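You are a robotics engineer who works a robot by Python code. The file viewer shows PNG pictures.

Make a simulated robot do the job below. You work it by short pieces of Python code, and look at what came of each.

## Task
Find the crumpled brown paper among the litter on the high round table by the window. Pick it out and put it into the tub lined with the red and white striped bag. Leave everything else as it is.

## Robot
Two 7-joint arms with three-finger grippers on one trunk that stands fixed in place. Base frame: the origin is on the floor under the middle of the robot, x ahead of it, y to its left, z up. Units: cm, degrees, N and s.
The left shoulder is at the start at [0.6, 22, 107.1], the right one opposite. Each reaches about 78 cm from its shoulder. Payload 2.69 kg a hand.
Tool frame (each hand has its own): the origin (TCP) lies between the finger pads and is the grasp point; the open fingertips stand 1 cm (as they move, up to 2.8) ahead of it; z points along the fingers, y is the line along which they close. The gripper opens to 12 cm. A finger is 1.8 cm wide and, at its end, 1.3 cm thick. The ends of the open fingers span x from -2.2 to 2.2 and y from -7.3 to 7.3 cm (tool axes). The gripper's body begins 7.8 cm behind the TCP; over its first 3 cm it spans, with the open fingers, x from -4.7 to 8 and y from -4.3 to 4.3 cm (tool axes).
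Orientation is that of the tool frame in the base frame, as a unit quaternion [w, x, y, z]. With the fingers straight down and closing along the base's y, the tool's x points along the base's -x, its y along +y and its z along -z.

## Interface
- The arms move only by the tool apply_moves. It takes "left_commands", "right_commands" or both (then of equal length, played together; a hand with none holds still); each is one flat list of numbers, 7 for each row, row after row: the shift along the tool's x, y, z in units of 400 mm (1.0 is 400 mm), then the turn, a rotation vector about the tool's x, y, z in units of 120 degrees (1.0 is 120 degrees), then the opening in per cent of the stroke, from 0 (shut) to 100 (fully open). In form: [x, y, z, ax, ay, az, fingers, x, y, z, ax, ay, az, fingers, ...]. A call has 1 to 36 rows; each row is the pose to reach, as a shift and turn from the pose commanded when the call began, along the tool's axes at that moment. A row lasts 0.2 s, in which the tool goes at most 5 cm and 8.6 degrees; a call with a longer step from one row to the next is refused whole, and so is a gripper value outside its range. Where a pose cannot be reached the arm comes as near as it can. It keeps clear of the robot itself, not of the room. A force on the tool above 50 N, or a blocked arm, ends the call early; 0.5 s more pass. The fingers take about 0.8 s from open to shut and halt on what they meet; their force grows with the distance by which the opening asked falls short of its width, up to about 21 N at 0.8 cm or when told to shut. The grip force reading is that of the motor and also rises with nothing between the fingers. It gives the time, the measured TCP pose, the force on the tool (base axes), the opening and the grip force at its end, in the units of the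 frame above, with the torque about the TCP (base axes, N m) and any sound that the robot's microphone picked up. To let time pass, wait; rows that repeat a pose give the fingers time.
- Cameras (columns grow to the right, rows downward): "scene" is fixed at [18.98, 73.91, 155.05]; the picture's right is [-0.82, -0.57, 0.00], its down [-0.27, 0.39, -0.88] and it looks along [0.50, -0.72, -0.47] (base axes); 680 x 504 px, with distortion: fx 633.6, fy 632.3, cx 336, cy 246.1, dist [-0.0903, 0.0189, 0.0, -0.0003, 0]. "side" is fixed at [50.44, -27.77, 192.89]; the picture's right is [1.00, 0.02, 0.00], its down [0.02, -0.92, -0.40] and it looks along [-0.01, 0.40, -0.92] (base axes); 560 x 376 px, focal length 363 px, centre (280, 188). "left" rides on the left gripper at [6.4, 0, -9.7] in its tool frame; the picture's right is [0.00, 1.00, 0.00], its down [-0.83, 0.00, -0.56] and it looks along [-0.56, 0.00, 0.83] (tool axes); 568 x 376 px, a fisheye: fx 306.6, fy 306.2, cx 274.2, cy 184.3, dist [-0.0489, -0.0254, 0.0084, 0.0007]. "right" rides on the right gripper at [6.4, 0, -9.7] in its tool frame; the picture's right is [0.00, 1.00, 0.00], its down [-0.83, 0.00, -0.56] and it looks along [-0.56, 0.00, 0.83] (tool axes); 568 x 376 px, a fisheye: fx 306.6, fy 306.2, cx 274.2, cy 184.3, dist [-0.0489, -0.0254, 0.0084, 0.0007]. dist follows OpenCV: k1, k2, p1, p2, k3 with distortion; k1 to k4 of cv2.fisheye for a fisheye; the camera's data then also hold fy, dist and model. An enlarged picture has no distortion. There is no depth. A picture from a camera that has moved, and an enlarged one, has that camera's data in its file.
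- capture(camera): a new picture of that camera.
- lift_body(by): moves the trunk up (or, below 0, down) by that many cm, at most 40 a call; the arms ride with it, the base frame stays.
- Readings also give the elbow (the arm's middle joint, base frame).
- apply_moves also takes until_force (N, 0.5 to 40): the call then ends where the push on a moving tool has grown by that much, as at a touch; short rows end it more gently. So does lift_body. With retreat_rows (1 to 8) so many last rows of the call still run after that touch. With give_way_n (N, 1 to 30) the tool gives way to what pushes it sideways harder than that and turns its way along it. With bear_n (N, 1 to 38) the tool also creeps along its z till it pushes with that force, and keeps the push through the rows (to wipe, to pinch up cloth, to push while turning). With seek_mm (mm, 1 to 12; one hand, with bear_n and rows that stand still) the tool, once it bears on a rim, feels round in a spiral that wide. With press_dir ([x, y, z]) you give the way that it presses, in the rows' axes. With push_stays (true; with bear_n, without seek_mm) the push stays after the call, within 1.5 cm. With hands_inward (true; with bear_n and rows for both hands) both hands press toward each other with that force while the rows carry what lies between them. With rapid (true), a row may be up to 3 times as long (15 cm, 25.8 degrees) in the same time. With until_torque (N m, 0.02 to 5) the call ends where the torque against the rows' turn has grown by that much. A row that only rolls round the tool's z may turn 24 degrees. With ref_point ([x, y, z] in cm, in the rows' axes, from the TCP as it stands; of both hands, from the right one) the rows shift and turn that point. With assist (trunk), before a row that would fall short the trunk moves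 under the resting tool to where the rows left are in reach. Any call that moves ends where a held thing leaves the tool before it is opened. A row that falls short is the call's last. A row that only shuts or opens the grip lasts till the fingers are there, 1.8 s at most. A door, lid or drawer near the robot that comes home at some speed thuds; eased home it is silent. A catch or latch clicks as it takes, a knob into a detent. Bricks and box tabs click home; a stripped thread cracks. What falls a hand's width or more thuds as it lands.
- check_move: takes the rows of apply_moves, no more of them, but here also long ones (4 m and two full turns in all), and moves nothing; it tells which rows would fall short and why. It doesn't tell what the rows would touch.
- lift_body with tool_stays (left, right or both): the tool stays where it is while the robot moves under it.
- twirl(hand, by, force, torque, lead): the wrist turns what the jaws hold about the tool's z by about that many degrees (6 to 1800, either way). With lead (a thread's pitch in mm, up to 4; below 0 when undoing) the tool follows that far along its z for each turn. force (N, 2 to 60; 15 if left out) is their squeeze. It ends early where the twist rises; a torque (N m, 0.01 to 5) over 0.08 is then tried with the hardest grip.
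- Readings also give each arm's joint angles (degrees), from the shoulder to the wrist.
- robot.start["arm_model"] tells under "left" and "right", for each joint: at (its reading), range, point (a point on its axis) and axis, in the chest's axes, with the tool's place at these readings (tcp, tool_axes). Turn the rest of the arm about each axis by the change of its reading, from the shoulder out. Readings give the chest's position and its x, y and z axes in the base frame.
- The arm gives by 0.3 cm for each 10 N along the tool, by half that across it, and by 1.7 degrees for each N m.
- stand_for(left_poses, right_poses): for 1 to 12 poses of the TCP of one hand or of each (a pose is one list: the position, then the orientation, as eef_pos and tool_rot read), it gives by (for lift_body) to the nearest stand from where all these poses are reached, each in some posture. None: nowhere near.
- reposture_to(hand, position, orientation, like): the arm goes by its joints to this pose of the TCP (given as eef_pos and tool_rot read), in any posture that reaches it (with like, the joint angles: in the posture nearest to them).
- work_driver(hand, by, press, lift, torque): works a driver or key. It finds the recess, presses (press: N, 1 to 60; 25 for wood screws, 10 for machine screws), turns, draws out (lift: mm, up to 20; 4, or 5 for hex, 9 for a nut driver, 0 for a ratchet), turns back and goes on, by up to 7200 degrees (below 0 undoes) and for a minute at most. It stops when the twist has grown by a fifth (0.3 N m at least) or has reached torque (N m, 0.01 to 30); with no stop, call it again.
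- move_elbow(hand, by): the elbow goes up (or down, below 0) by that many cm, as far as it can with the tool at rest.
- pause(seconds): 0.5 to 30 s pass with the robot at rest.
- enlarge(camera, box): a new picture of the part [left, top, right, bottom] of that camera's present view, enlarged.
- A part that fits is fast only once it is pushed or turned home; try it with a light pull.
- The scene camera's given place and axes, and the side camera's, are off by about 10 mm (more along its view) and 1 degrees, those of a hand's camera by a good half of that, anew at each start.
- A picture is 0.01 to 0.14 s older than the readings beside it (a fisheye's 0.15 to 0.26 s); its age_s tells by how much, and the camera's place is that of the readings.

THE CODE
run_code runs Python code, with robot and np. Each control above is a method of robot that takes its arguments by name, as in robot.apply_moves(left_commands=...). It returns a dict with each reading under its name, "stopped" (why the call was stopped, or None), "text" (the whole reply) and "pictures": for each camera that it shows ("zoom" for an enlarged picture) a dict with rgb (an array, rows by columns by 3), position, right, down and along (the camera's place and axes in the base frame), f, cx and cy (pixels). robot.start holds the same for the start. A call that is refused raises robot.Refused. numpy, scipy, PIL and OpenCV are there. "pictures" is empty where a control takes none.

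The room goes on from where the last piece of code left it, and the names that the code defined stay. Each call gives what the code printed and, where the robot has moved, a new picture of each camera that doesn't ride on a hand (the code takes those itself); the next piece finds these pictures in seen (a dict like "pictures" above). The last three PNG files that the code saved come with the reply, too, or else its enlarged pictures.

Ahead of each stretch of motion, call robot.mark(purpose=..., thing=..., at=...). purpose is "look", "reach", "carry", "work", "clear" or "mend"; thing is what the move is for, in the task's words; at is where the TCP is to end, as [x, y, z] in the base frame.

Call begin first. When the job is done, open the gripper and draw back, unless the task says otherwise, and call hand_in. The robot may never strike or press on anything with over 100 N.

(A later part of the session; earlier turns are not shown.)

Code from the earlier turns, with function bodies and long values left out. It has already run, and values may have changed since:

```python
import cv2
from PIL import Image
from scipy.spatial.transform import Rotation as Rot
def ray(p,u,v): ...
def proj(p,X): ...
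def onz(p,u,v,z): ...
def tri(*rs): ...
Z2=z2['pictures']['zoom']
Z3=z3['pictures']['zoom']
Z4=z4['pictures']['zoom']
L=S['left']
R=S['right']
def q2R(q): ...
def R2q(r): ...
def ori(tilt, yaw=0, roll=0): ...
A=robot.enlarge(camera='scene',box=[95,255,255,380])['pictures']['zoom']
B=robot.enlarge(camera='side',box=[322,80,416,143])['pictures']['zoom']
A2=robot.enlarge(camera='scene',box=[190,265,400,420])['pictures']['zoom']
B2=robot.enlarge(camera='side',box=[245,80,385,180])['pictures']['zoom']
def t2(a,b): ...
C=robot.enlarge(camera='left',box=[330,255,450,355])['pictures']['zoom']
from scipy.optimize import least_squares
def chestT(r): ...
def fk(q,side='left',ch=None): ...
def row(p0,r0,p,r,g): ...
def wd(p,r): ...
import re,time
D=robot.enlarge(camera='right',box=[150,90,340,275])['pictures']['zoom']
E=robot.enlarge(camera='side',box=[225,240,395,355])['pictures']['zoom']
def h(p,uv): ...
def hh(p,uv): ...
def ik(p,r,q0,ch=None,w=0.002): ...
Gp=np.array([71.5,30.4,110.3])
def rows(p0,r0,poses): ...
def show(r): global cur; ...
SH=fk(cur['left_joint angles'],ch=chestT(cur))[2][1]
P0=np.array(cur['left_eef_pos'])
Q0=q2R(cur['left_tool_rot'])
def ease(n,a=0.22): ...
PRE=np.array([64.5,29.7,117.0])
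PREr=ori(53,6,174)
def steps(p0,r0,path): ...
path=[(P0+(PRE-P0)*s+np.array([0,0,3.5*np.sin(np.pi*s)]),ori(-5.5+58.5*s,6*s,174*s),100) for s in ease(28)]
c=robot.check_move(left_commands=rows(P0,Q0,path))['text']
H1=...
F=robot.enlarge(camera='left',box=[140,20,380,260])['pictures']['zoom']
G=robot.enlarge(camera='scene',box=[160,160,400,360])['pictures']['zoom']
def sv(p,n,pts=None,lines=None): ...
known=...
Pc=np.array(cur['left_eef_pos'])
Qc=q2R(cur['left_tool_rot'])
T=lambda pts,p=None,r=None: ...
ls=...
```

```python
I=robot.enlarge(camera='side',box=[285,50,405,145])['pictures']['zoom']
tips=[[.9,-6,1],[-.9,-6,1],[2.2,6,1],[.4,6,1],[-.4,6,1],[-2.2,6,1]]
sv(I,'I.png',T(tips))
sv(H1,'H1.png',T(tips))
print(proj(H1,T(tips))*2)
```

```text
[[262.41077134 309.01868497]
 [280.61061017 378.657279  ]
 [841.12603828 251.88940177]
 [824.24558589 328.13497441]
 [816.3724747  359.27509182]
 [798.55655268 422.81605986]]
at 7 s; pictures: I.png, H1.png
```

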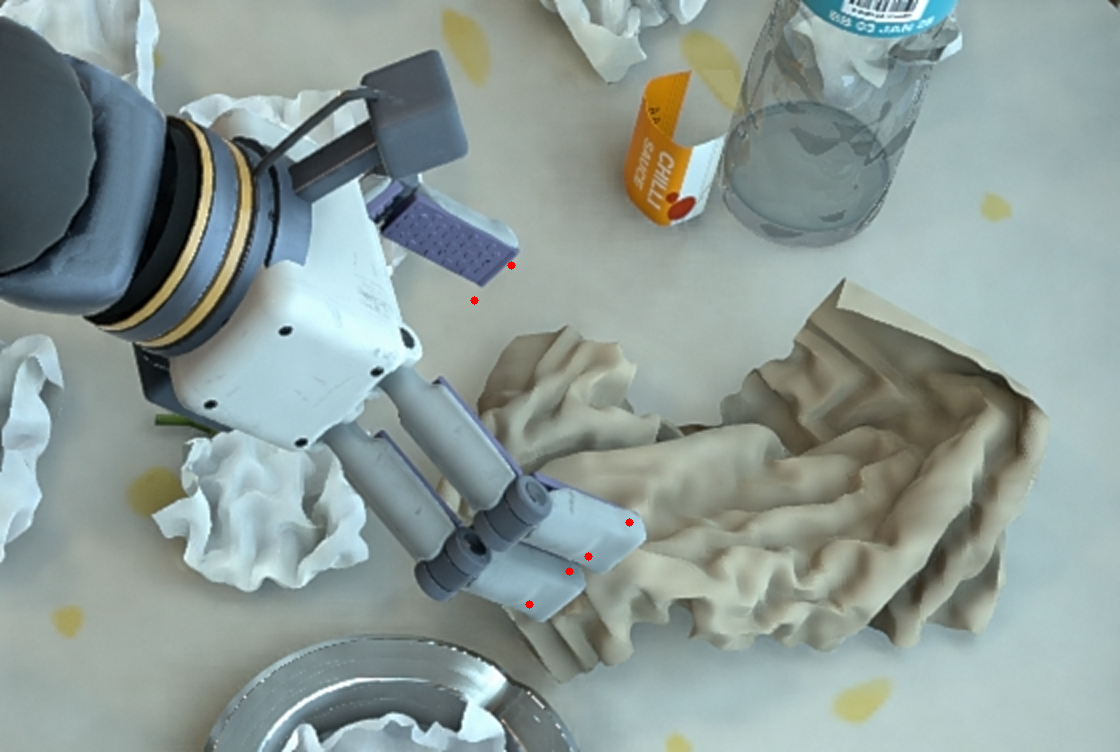

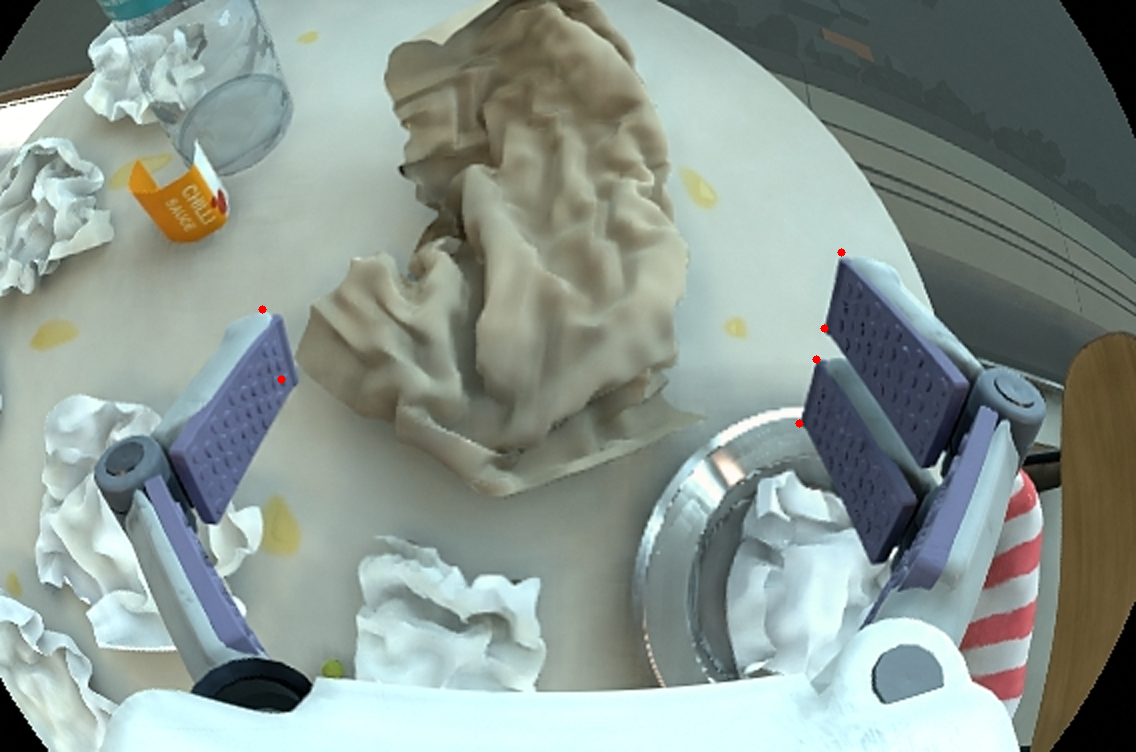

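```python
def o2(c,p,u,v): return (c,p,(u-.5)/2,(v-.5)/2)
def oC(c,p,u,v): return (c,p,u*568/1136,v*568/752)
def o1(c,p,u,v): return (c,p,u,v)
obs={
'lobe low':[o2(0,A,598,968),o2(1,B,210,150),oC(2,C,749,422),o2(2,F,122,790)],
'lobe fold':[o2(0,A,545,812),o2(1,B,286,133),o2(2,F,161,669)],
'lobe2':[o2(0,A,525,700),o2(1,B,362,160),o2(2,F,248,578)],
'lobe3':[o2(0,A,538,682),o2(1,B,388,192),o2(2,F,306,565)],
'corner':[o2(0,A,1263,440),o2(1,B,277,670),oC(2,C,167,443),o2(2,F,961,898)],
'farlow':[o2(0,A,303,667),o2(1,B,570,200),o2(2,F,338,386)],
'stB':[o1(1,Z2,242,316),o2(2,F,1022,721),o2(0,A,1130,407)],
'stem':[o2(0,A2,435,897),oC(2,C,715,219),o2(2,H1,333,668)],
'st10':[o2(1,B2,585,125),oC(2,C,782,294),o2(2,H1,281,526)],
'st11':[o2(1,B,150,38),o2(2,H1,53,334)],
'st12':[o1(1,Z2,393,61),o2(2,F,76,18)],
'st13':[o2(1,B,730,696),o2(2,F,955,435)],
'st15':[o2(0,A2,645,865),o2(1,B2,405,241),oC(2,C,618,172)],
'st16':[o2(1,B2,318,364),oC(2,C,407,106)],
'star':[o2(1,E,520,427),oC(3,D,585,327),o1(2,L,164.7,175.7)],
'bagtip':[o1(1,Z4,37,271),o1(0,Z3,619,336),o1(3,R,189,61.3),o1(2,L,104,82.8)],
'rim2':[oC(3,D,305,450),o2(1,E,520,608),o2(0,Z3,590,262)],
}
kn=[(T(tips)[0],o2(2,H1,281,315)),(T(tips)[1],o2(2,H1,299,381)),(T(tips)[2],o2(2,H1,841,258)),(T(tips)[3],o2(2,H1,825,331)),(T(tips)[4],o2(2,H1,818,362)),(T(tips)[5],o2(2,H1,802,421)),
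    (T(tips)[0],o2(1,I,520,252)),(T(tips)[1],o2(1,I,482,287)),(T([[.9,-7.3,1]])[0],o2(0,G,158,781)),(T([[-.9,-7.3,1]])[0],o2(0,G,214,851))]
def corr(p,e):
    M=np.stack([p['right'],p['down'],p['along']],1);q=dict(p)
    q['position']=np.array(p['position'])+M@e[:3]
    M2=M@Rot.from_rotvec(e[3:],degrees=True).as_matrix()
    q['right'],q['down'],q['along']=M2.T;return q
names=list(obs)
X0=np.array([tri(*[ray(p,u,v) for c,p,u,v in obs[n]])[0] for n in names])
def res(x):
    e=x[:24].reshape(4,6);X=x[25:].reshape(-1,3);out=[]
    def one(Xp,ob,sig):
        c,p,u,v=ob;o,d=ray(corr(p,e[c]),u,v);out.extend(np.cross(Xp-o,d)/sig)
    for n,Xp in zip(names,X):
        for ob in obs[n]: one(Xp,ob,0.2 if n in('star','bagtip','rim2') else 0.07)
        if n[:2]=='st' and n not in('stem','star'): out.append((Xp[2]-x[24])/0.05)
    for Xp,ob in kn: one(Xp,ob,0.1)
    out.extend((e/np.array([[1]*6,[1]*6,[.55]*6,[.55]*6])).ravel()*1.4)
    return np.array(out)
sol=least_squares(res,np.r_[np.zeros(24),107,X0.ravel()],loss='soft_l1')
EC=sol.x[:24].reshape(4,6);print(EC.round(2),'table z',sol.x[24].round(2),np.abs(sol.fun).max())
for n,X in zip(names,sol.x[25:].reshape(-1,3)): print(n,X.round(2))
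def tc(*ob): return tri(*[ray(corr(p,EC[c]),u,v) for c,p,u,v in ob])
for n,ob in {
'ridge end':[o2(0,A,440,548),o2(1,B,575,283),o2(2,F,497,392)],
'notch fold':[o2(1,B,420,268),o2(2,F,420,562)],
'notch low':[o2(0,A,525,805),o2(2,F,370,610)],
'far low2':[o2(1,B,518,245),o2(2,F,378,465),o2(0,A,420,724)],
'nose':[o2(0,A,1178,665),o2(1,B,88,400),o2(2,F,540,1053)],
'nose top':[o2(0,A,1100,655),o2(1,B,143,385),o2(2,F,580,985)],
'kink':[o2(0,A,900,705),o2(1,B,168,262),o2(2,F,352,885)],
'r edge1':[o2(1,B,472,602),o2(2,F,915,662)],
'r edge2':[o2(1,B,530,622),o2(2,F,928,580)],
'r edge3':[o2(1,B,375,635),o2(2,F,903,775)],
'r edge4':[o2(1,B,435,582),o2(2,F,893,740)],
'r edge5':[o2(1,B,620,617),o2(2,F,898,480)],
'r edge6':[o2(1,B,675,622),o2(2,F,897,385)],
'hump':[o2(0,A,945,285),o2(1,B,520,550),o2(2,F,880,610)],
'hump2':[o2(0,A,735,315),o2(1,B,620,480),o2(2,F,770,425)],
'lobe top':[o2(0,A,725,597),o2(1,B,310,215),o2(2,F,370,690)],
'farside':[o2(0,A,135,400),o2(1,B,702,62),o2(2,F,295,100)],
'farside2':[o2(0,A,203,545),o2(1,B,628,157),o2(2,F,318,250)],
}.items(): print(n,tc(*ob))
```

```text
[[ 0.04  0.23  0.95  0.17  0.28 -0.  ]
 [-0.09  0.11 -0.04 -0.22 -0.04 -0.1 ]
 [-0.25  0.02 -0.48  0.29 -0.06  0.13]
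 [-0.29  0.    0.08 -0.02 -0.36 -0.07]] table z 107.15 93.06501777527683
lobe low [ 66.06  38.57 108.49]
lobe fold [ 67.64  37.9  110.05]
lobe2 [ 69.26  36.76 110.59]
lobe3 [ 69.87  36.06 110.25]
corner [ 66.76  23.99 108.9 ]
farlow [ 74.39  36.83 109.08]
stB [ 71.08  22.54 107.15]
stem [ 55.67  35.13 107.21]
st10 [ 60.15  38.09 107.14]
st11 [ 65.    43.38 107.16]
st12 [ 84.49  45.93 107.14]
st13 [ 77.55  24.43 107.16]
st15 [ 53.25  32.44 107.15]
st16 [ 50.04  27.09 107.15]
star [ 57.55 -16.2   71.19]
bagtip [ 30.36 -24.78  77.  ]
rim2 [ 56.88 -24.77  85.07]
ridge end (array([ 74.35,  33.95, 109.68]), [0.15, 0.18, 0.23])
notch fold (array([ 70.59,  34.29, 109.81]), [0.03, 0.03])
notch low (array([ 70.96,  35.69, 107.2 ]), [0.15, 0.15])
far low2 (array([ 73.24,  35.98, 108.2 ]), [0.17, 0.16, 0.27])
nose (array([ 62.67,  30.43, 110.02]), [0.1, 0.11, 0.17])
nose top (array([ 63.89,  30.5 , 110.  ]), [0.19, 0.2, 0.32])
kink (array([ 64.61,  33.83, 110.6 ]), [0.12, 0.09, 0.06])
r edge1 (array([ 71.04,  25.37, 109.31]), [0.24, 0.24])
r edge2 (array([ 72.63,  25.17, 109.07]), [0.03, 0.03])
r edge3 (array([ 69.1 ,  25.12, 108.37]), [0.14, 0.14])
r edge4 (array([ 69.82,  25.68, 109.38]), [0.63, 0.63])
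r edge5 (array([ 74.95,  25.78, 108.52]), [0.16, 0.16])
r edge6 (array([ 76.51,  25.9 , 108.76]), [0.61, 0.61])
hump (array([ 71.61,  26.01, 110.74]), [0.38, 0.46, 0.71])
hump2 (array([ 74.39,  28.24, 110.53]), [0.33, 0.25, 0.46])
lobe top (array([ 67.57,  34.26, 111.58]), [0.09, 0.15, 0.24])
farside (array([ 76.46,  37.37, 113.4 ]), [0.05, 0.04, 0.02])
farside2 (array([ 75.64,  37.1 , 110.87]), [0.16, 0.38, 0.22])
at 7 s; pictures: none, as the robot has not moved
```

```python
from scipy.spatial.transform import Slerp
def now(): return np.array(cur['left_eef_pos']),q2R(cur['left_tool_rot'])
def line(p0,r0,p1,r1,n,g,a=0.25):
    sl=Slerp([0,1],Rot.concatenate([r0,r1]))
    return [(p0+(np.array(p1)-p0)*s,sl(min(s,1)),g) for s in ease(n,a)]
Gp=np.array([72.5,29.85,110.35]);Gr=ori(54.5,3,177)
print(wd(Gp,Gr))
P0,Q0=now();path=line(P0,Q0,Gp,Gr,14,100)
c=robot.check_move(left_commands=rows(P0,Q0,path))['text'];print(c)
if 'every row' in c:
    robot.mark(purpose='reach',thing='crumpled brown paper',at=Gp.tolist())
    show(robot.apply_moves(left_commands=rows(P0,Q0,path),until_force=4))
    H2=robot.capture(camera='left')['pictures']['left'];sv(H2,'H2.png')
    G2=robot.enlarge(camera='scene',box=[90,230,310,400])['pictures']['zoom'];sv(G2,'G2.png')
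```

```text
55.4404635169227
every row is in reach
stopped None
time_s 12.1
left_eef_pos [72.68, 29.97, 110.14]
left_tool_rot [0.002, 0.887, 0.045, 0.459]
left_force [0.2, -0.3, 0.0]
left_moment [0.02, -0.01, 0.03]
left_grip_width 12.0
left_grasp_force 0.1
left_joint angles [135.4, 21.3, 77.8, 29.7, -86.5, -55.5, -164.5]
left_elbow [29.38, 29.96, 113.67]
right_eef_pos [27.82, -8.09, 117.74]
chest position [1.89, 0.01, 102.69]
chest axes [[0.9392, 0.0, -0.3433], [0.0, 1.0, 0.0], [0.3433, 0.0, 0.9392]]
>> left joints allow a turn about the tool's z of: [10.0, -330.0]
at 12 s; pictures: scene, side, H2.png, G2.png
```

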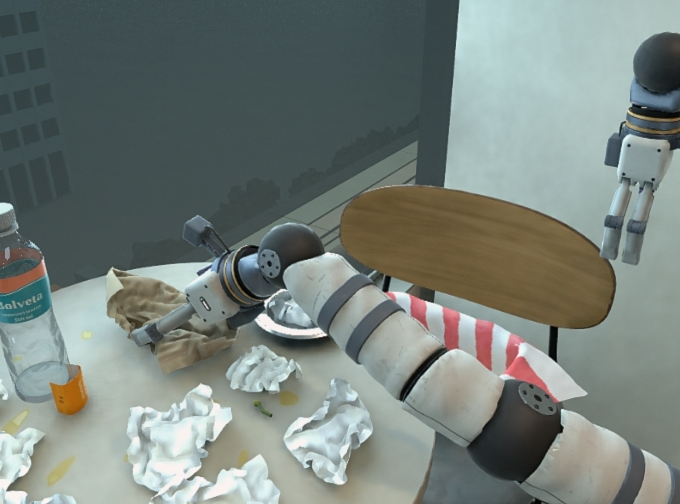

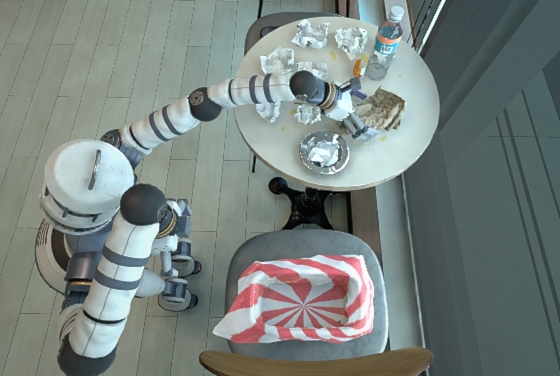

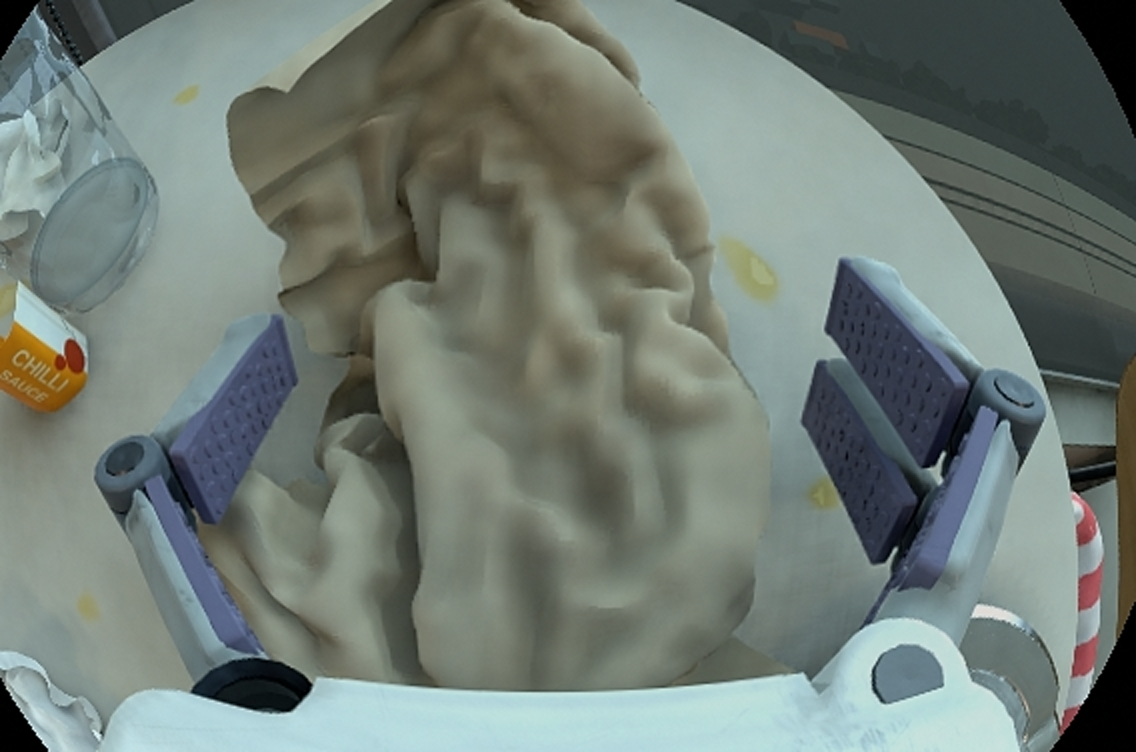

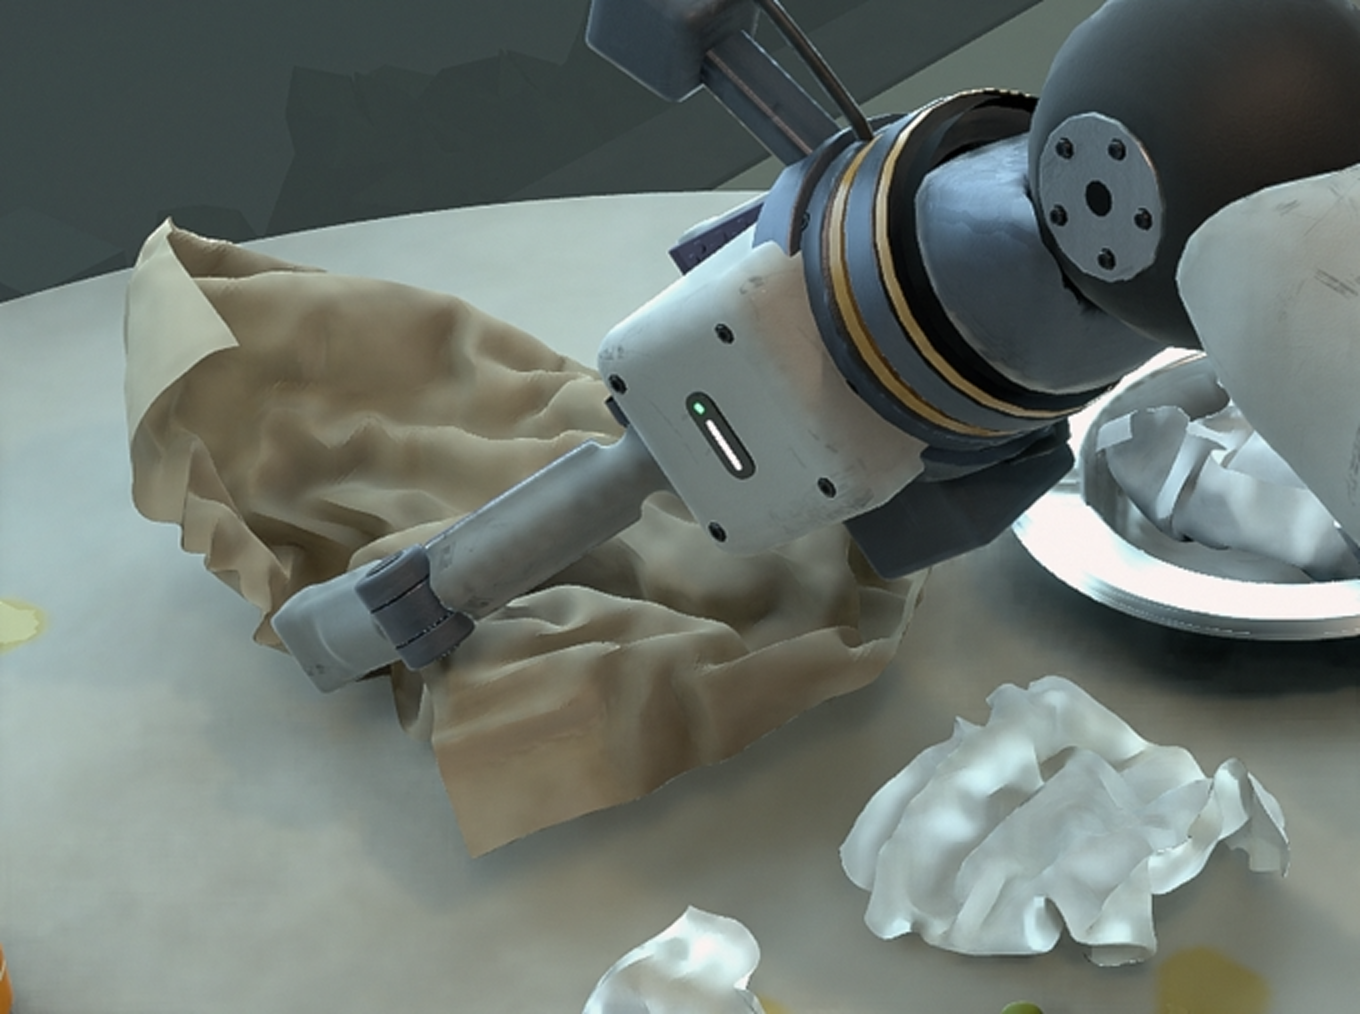

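```python
show(robot.apply_moves(left_commands=[0,0,0,0,0,0,85, 0,0,0,0,0,0,72, 0,0,0,0,0,0,62]))
H3=robot.capture(camera='left')['pictures']['left'];sv(H3,'H3.png')
G3=robot.enlarge(camera='scene',box=[90,230,310,400])['pictures']['zoom'];sv(G3,'G3.png')
```

```text
stopped None
time_s 18.5
left_eef_pos [72.68, 29.96, 110.16]
left_tool_rot [0.002, 0.888, 0.044, 0.459]
left_force [0.2, 0.1, 0.0]
left_moment [-0.01, 0.01, -0.02]
left_grip_width 7.43
left_grasp_force 0.5
left_joint angles [135.4, 21.3, 77.8, 29.7, -86.5, -55.5, -164.5]
left_elbow [29.38, 29.96, 113.67]
right_eef_pos [27.82, -8.09, 117.74]
chest position [1.88, 0.01, 102.69]
chest axes [[0.9392, 0.0, -0.3433], [0.0, 1.0, 0.0], [0.3433, 0.0, 0.9392]]
>> left joints allow a turn about the tool's z of: [10.0, -330.0]
at 19 s; pictures: scene, side, H3.png, G3.png
```

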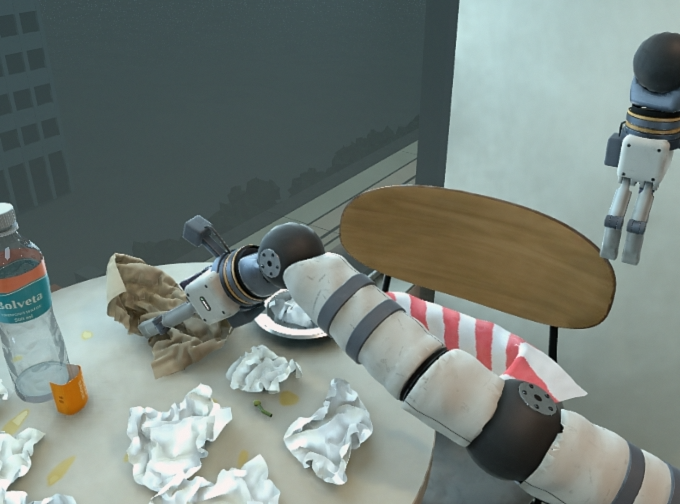

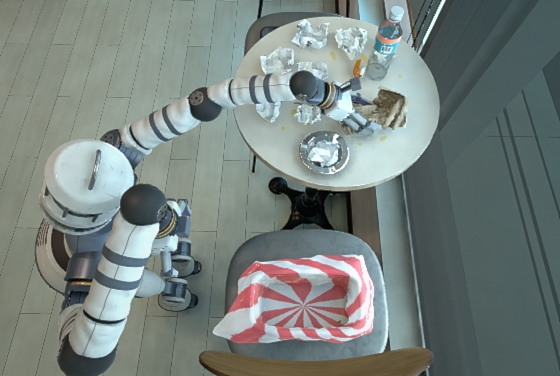

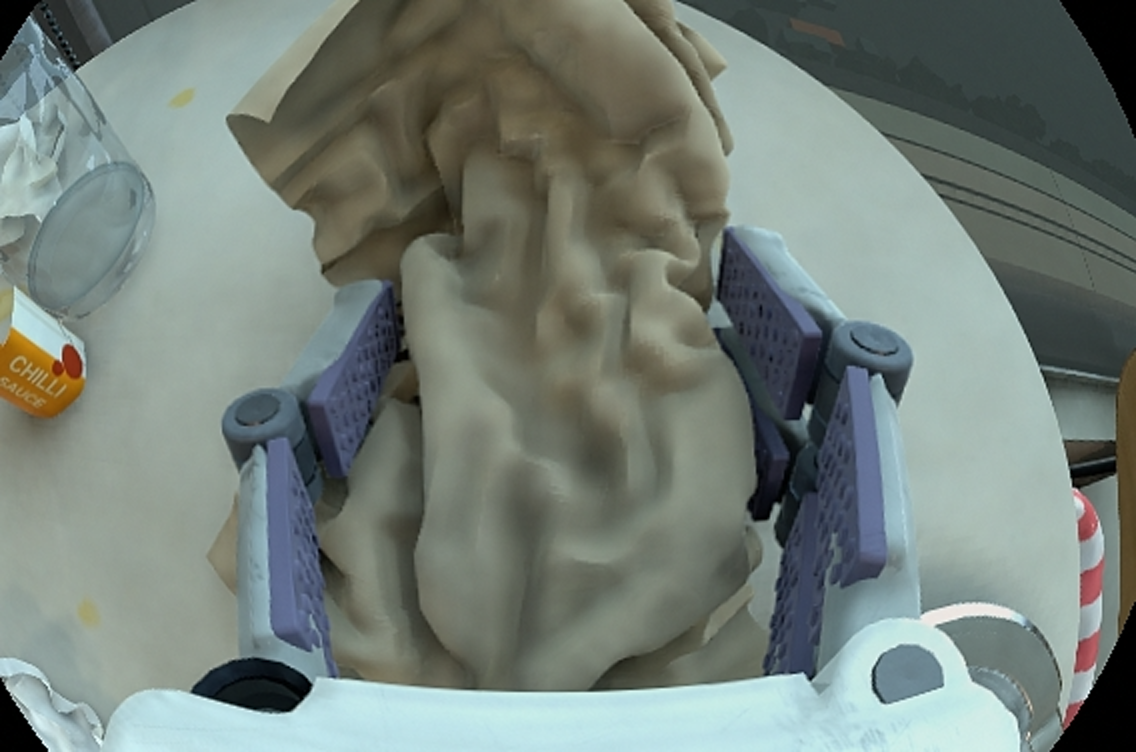

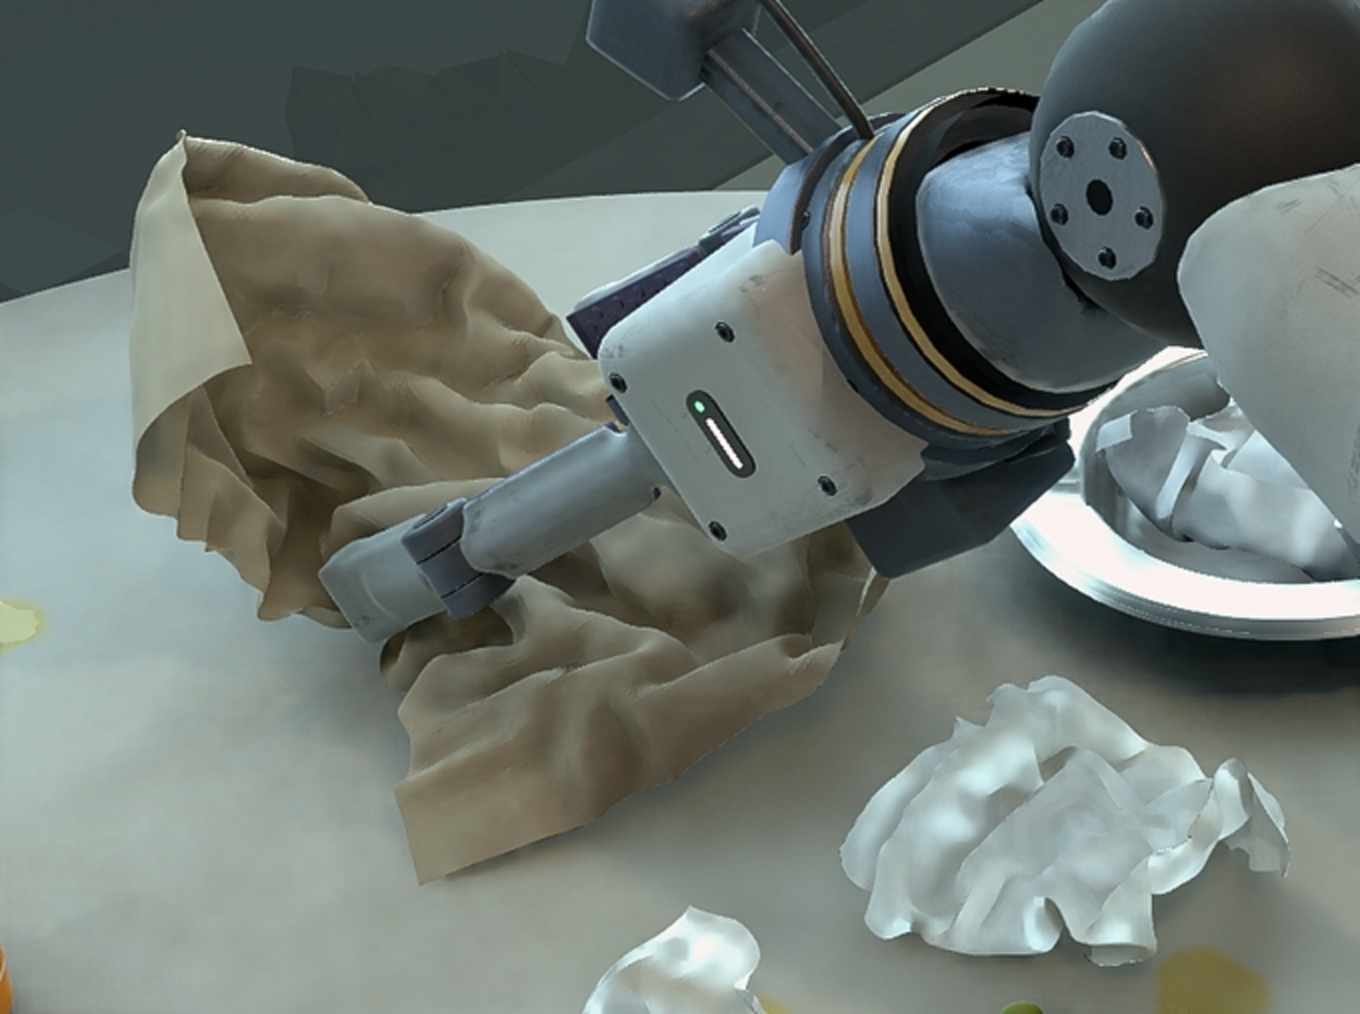

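```python
I3=robot.enlarge(camera='side',box=[322,75,422,142])['pictures']['zoom'];sv(I3,'I3.png')
new={'lobe fold':tc(o2(0,G3,395,790),o2(2,H3,206,555)),'flap':tc(o2(0,G3,252,365),o2(2,H3,268,122)),'farlow':tc(o2(0,G3,259,617),o2(2,H3,322,272)),'farside':tc(o2(0,G3,137,440),o2(2,H3,227,118))}
old={'lobe fold':(np.array([67.64,37.9,110.05]),),'flap':tc(o2(0,G2,238,345),o2(2,H2,287,92)),'farlow':tc(o2(0,G2,254,640),o2(2,H2,278,296)),'farside':tc(o2(0,G2,133,440),o2(2,H2,230,105))}
for k in new: print(k,old[k],new[k])
import itertools
for a,b in itertools.combinations(new,2): print(a,b,np.linalg.norm(old[a][0]-old[b][0]).round(2),np.linalg.norm(new[a][0]-new[b][0]).round(2))
```

```text
lobe fold (array([ 67.64,  37.9 , 110.05]),) (array([ 68.24,  38.09, 108.7 ]), [0.44, 0.44])
flap (array([ 75.63,  35.17, 114.77]), [0.03, 0.03]) (array([ 75.03,  35.36, 114.63]), [0.01, 0.01])
farlow (array([ 74.38,  36.93, 109.11]), [0.02, 0.02]) (array([ 75.33,  36.07, 108.75]), [0.01, 0.01])
farside (array([ 76.6 ,  37.34, 113.46]), [0.13, 0.13]) (array([ 76.39,  37.34, 113.44]), [0.02, 0.02])
lobe fold flap 9.67 9.42
lobe fold farlow 6.87 7.37
lobe fold farside 9.6 9.46
flap farlow 6.06 5.93
flap farside 2.71 2.68
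farlow farside 4.9 4.97
at 19 s; pictures: I3.png
```

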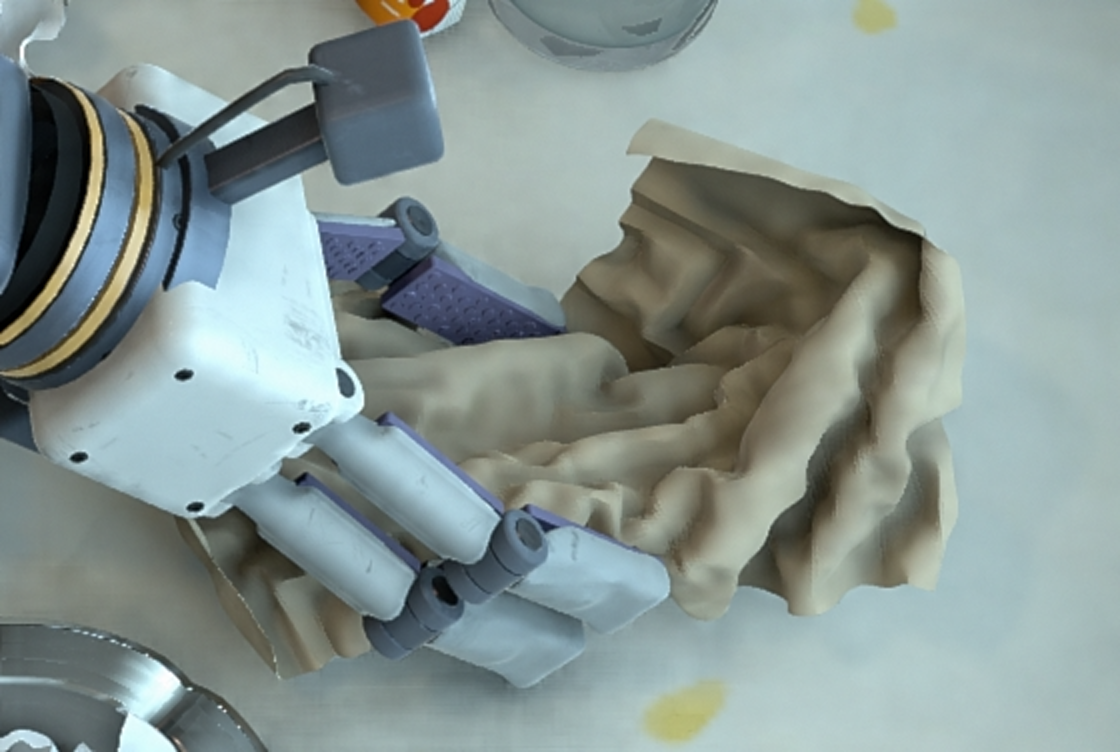

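```python
P0,Q0=now()
path=[(P0+np.array([0,0,dz]),Q0,g) for dz,g in ((.1,54),(.18,46),(.24,38),(.28,30),(.3,22))]
show(robot.apply_moves(left_commands=rows(P0,Q0,path)))
H4=robot.capture(camera='left')['pictures']['left'];sv(H4,'H4.png')
G4=robot.enlarge(camera='scene',box=[90,230,310,400])['pictures']['zoom'];sv(G4,'G4.png')
I4=robot.enlarge(camera='side',box=[322,75,422,142])['pictures']['zoom'];sv(I4,'I4.png')
```

```text
stopped None
time_s 20.9
left_eef_pos [72.61, 29.92, 110.69]
left_tool_rot [0.001, 0.888, 0.044, 0.458]
left_force [0.3, -1.2, 0.3]
left_moment [0.0, 0.03, 0.0]
left_grip_width 2.85
left_grasp_force 2.9
left_joint angles [135.6, 20.6, 77.9, 28.4, -86.2, -56.0, -165.3]
left_elbow [29.6, 29.75, 113.54]
right_eef_pos [27.82, -8.1, 117.74]
chest position [1.88, 0.01, 102.69]
chest axes [[0.9392, 0.0, -0.3433], [0.0, 1.0, 0.0], [0.3433, 0.0, 0.9392]]
>> left joints allow a turn about the tool's z of: [0.0, -330.0]
at 21 s; pictures: scene, side, H4.png, G4.png, I4.png
```

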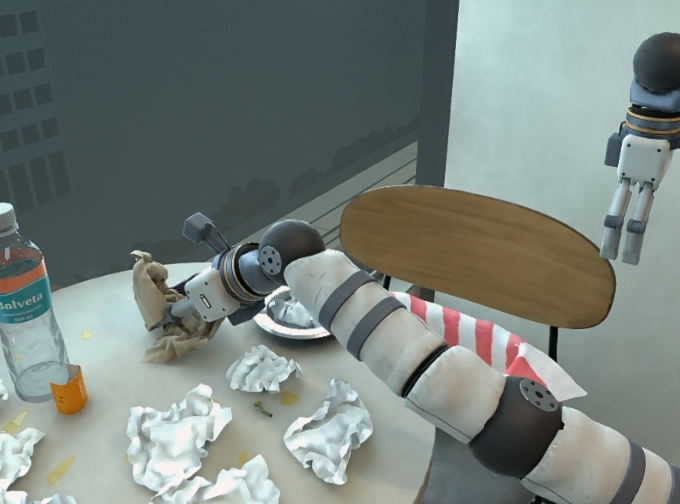

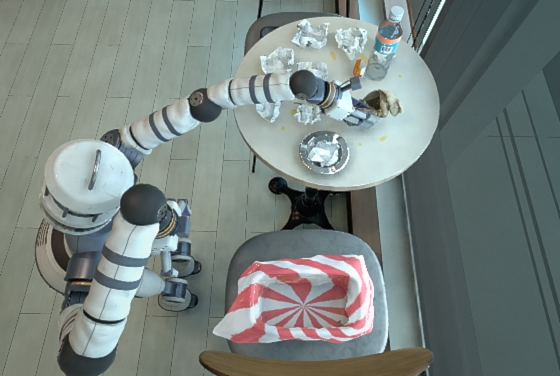

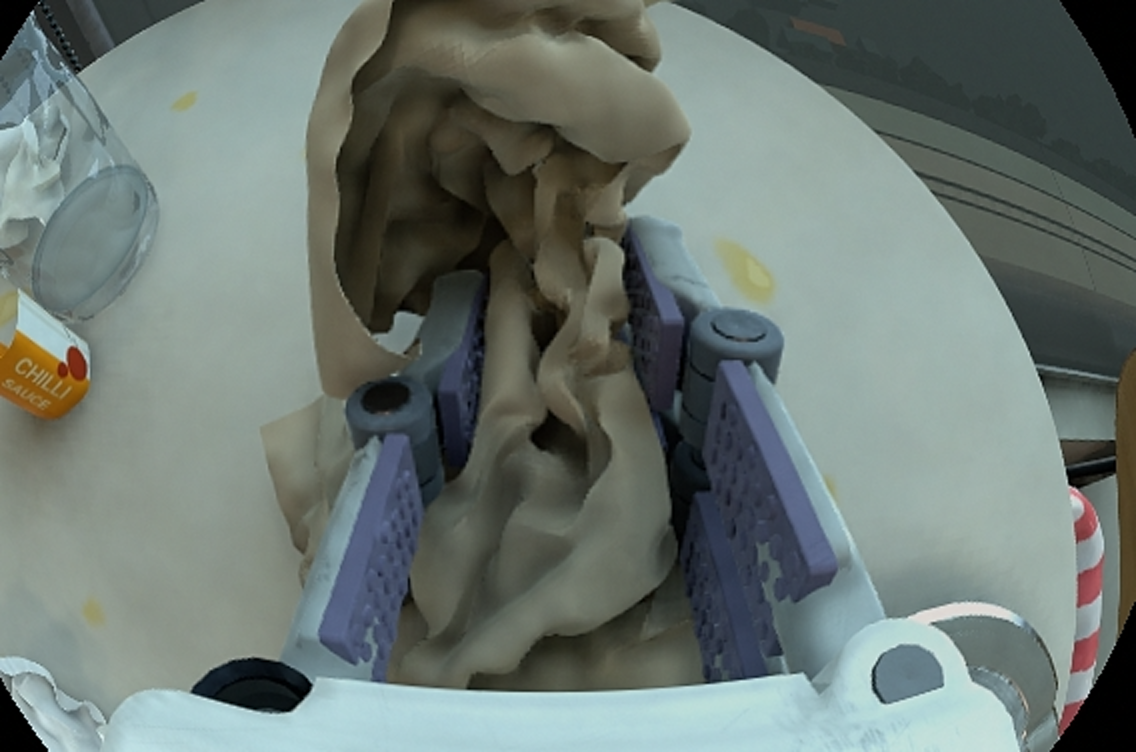

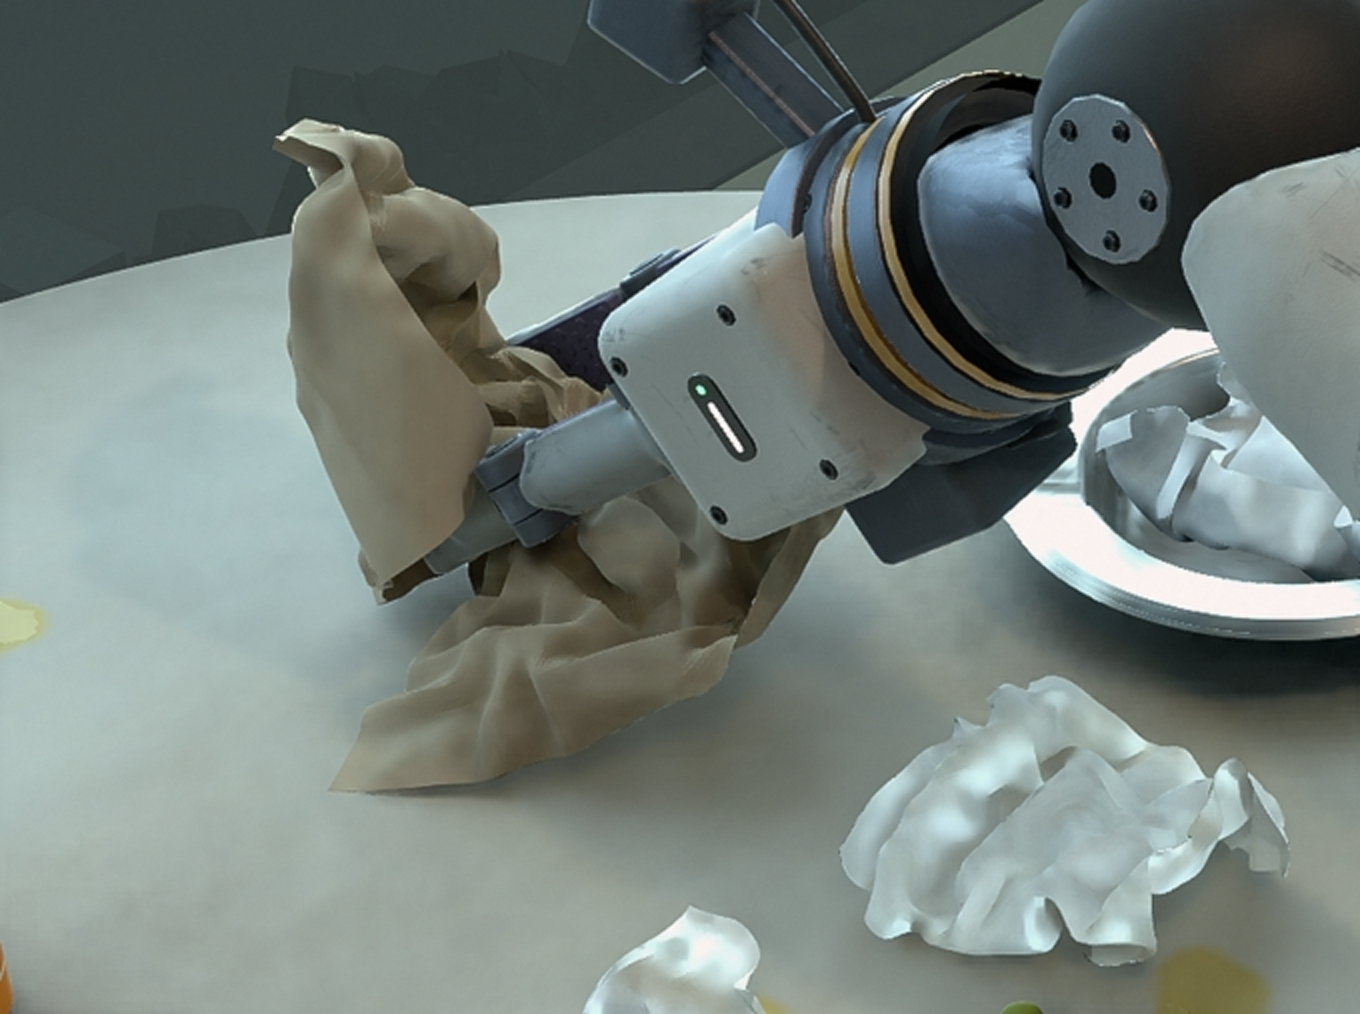

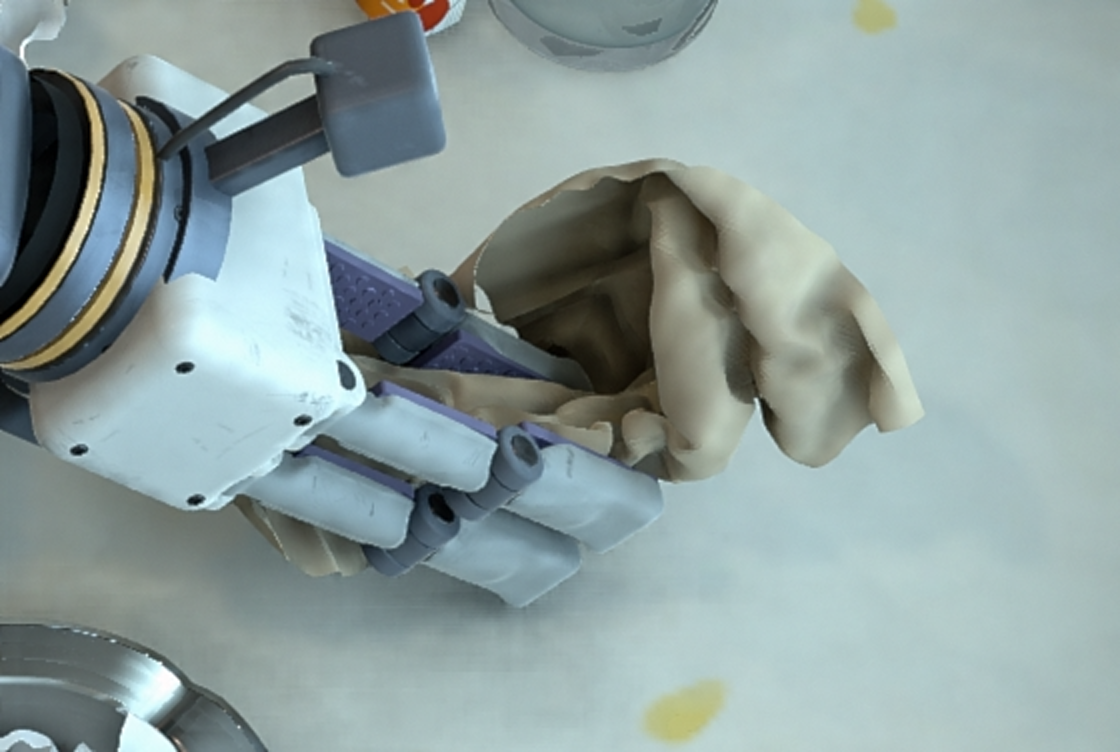

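```python
from scipy.interpolate import CubicSpline
from scipy.spatial.transform import RotationSpline
P0,Q0=now()
Rr=Rot.from_euler('z',-3,degrees=True)*Rot.from_euler('y',22,degrees=True)*Rot.from_euler('x',-24,degrees=True)*Gr
print(Rr.as_matrix().round(2),wd([56.5,-16.3,78.5],Rr))
def spl(W,n,g,a=.2):
    P=np.array([w[0] for w in W],float);d=np.r_[0,np.cumsum(np.linalg.norm(np.diff(P,axis=0),axis=1))];d/=d[-1]
    cs=CubicSpline(d,P,bc_type='natural');rs=RotationSpline(d,Rot.concatenate([w[1] for w in W]))
    return [(cs(s),rs(min(s,1.)),g) for s in ease(n,a)]
W=[(P0,Q0),([70,29.3,115.5],ori(56,2,175)),([67,22,119],ori(58,-5,172)),([63,4,116],ori(56,-18,175)),([59.5,-9.5,106],ori(47,-22,179)),([56,-15,93],Rr)]
path=spl(W,28,17)
print(steps(P0,Q0,path))
q=np.array(cur['left_joint angles']);ch=chestT(cur)
rh=np.array([[x,y,z] for x,y,z in [(30,-.8,117),(30,-.8,121),(32.5,-4,126),(32.5,-8,126),(32,-4,135),(29,-15.4,117),(33,-8,140)]])
def segd(a,b,P):
    t=np.clip((P-a)@(b-a)/((b-a)@(b-a)),0,1);return np.linalg.norm(a+t[:,None]*(b-a)-P,axis=1).min()
for p,r,g in path[1::2]:
    q,e=ik(p,r,q,ch);pts=fk(q,ch=ch)[2]
    print(p.round(1),wd(p,r).round(1),q.round(0),pts[3].round(0),pts[5].round(0),segd(pts[3],pts[5],rh).round(1))
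print(robot.check_move(left_commands=rows(P0,Q0,path+[([56.5,-16.3,78.5],Rr,17)]))['text'])
```

```text
[[ 0.82  0.2   0.54]
 [ 0.36 -0.9  -0.23]
 [ 0.44  0.38 -0.81]] 53.143569842920044
(np.float64(3.15), np.float64(8.61))
[ 72.1  29.9 111.7] 55.5 [ 137.   21.   78.   30.  -86.  -57. -164.] [ 29.  30. 114.] [ 54.  29. 124.] 30.9
[ 70.6  29.7 114.4] 55.1 [ 141.   24.   77.   35.  -87.  -59. -161.] [ 28.  31. 116.] [ 52.  29. 127.] 31.7
[ 68.5  26.8 117.6] 54.1 [ 145.   26.   78.   43.  -88.  -61. -155.] [ 27.  32. 117.] [ 50.  27. 130.] 31.5
[ 66.8  21.1 119.1] 52.8 [ 148.   25.   79.   52.  -88.  -61. -148.] [ 26.  32. 118.] [ 48.  23. 131.] 29.3
[ 65.4  15.3 119.2] 51.9 [ 149.   23.   79.   57.  -87.  -60. -144.] [ 26.  31. 119.] [ 47.  19. 131.] 26.3
[ 64.2   9.8 118.1] 51.3 [ 148.   20.   80.   60.  -87.  -59. -141.] [ 26.  29. 119.] [ 46.  14. 130.] 22.9
[ 63.1   4.5 116.2] 50.9 [ 147.   16.   80.   62.  -88.  -59. -140.] [ 27.  27. 119.] [ 46.  10. 128.] 19.4
[ 62.   -0.6 113.6] 51.0 [ 146.   10.   80.   62.  -87.  -58. -142.] [ 28.  24. 119.] [ 45.   6. 127.] 15.9
[ 60.8  -5.4 110.4] 51.3 [ 144.    4.   80.   60.  -87.  -59. -142.] [ 28.  21. 118.] [ 45.   1. 124.] 12.8
[ 59.6  -9.2 106.4] 51.7 [ 142.   -2.   78.   58.  -87.  -59. -136.] [ 29.  18. 117.] [ 45.  -3. 121.] 10.5
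[ 58.3 -12.  101.6] 52.0 [ 139.   -7.   76.   57.  -87.  -60. -121.] [ 29.  16. 115.] [ 44.  -7. 118.] 8.6
[ 57.  -13.8  96.9] 52.2 [ 135.  -11.   75.   56.  -87.  -61. -103.] [ 30.  14. 113.] [ 44.  -9. 114.] 8.3
[ 56.3 -14.7  94. ] 52.3 [133. -12.  74.  55. -87. -60. -94.] [ 30.  13. 112.] [ 44. -10. 112.] 8.9
[ 56. -15.  93.] 52.4 [132. -13.  73.  55. -87. -60. -91.] [ 30.  13. 111.] [ 44. -10. 111.] 9.2
every row is in reach
at 21 s; pictures: scene, side
```

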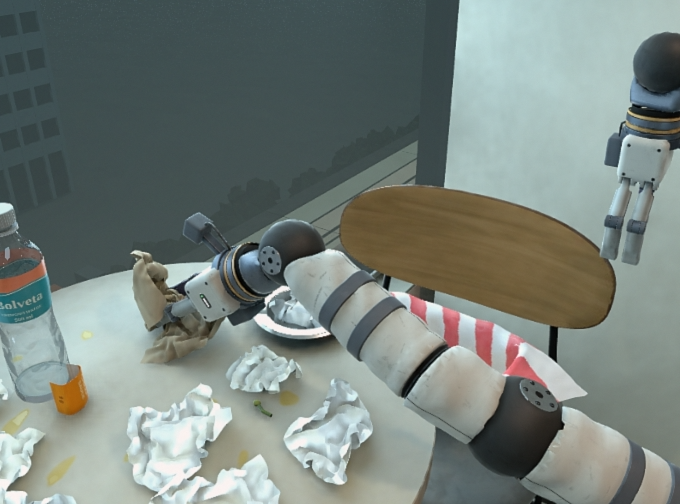

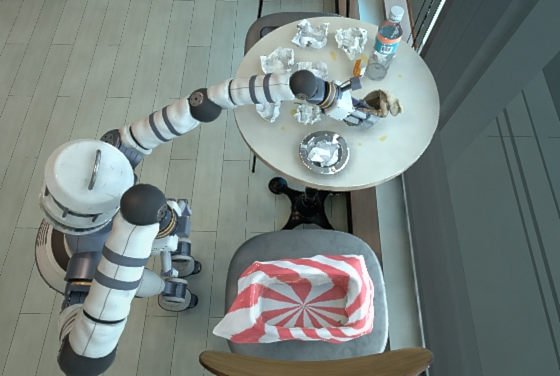

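```python
W=[(P0,Q0),([70.6,29.7,114.5],ori(55.5,2,175.5)),([68,27.5,119],ori(57,-1,173))]
path=spl(W,9,17,.3)
print(steps(P0,Q0,path),[wd(p,r).round(1) for p,r,g in path])
c=robot.check_move(left_commands=rows(P0,Q0,path))['text'];print(c)
if 'every row' in c:
    robot.mark(purpose='carry',thing='crumpled brown paper',at=[56.5,-16.3,78.5])
    show(robot.apply_moves(left_commands=rows(P0,Q0,path)))
    H5=robot.capture(camera='left')['pictures']['left'];sv(H5,'H5.png')
    G5=robot.enlarge(camera='scene',box=[110,170,350,360])['pictures']['zoom'];sv(G5,'G5.png')
    I5=robot.enlarge(camera='side',box=[305,60,415,140])['pictures']['zoom'];sv(I5,'I5.png')
```

```text
(np.float64(1.57), np.float64(0.86)) [np.float64(55.6), np.float64(55.5), np.float64(55.3), np.float64(55.1), np.float64(54.9), np.float64(54.7), np.float64(54.5), np.float64(54.4), np.float64(54.4)]
every row is in reach
stopped None
time_s 23.3
left_eef_pos [68.01, 27.43, 118.74]
left_tool_rot [0.031, 0.877, 0.045, 0.477]
left_force [-1.1, -0.3, -0.4]
left_moment [0.0, 0.03, 0.02]
left_grip_width 2.02
left_grasp_force 0.1
left_joint angles [145.1, 25.9, 80.9, 42.2, -89.1, -62.8, -156.2]
left_elbow [26.13, 32.07, 117.7]
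right_eef_pos [27.82, -8.09, 117.74]
chest position [1.89, 0.13, 102.89]
chest axes [[0.9402, 0.0, -0.3406], [0.0, 1.0, -0.0001], [0.3406, 0.0001, 0.9402]]
>> left joints allow a turn about the tool's z of: [10.0, -330.0]
at 23 s; pictures: scene, side, H5.png, G5.png, I5.png
```

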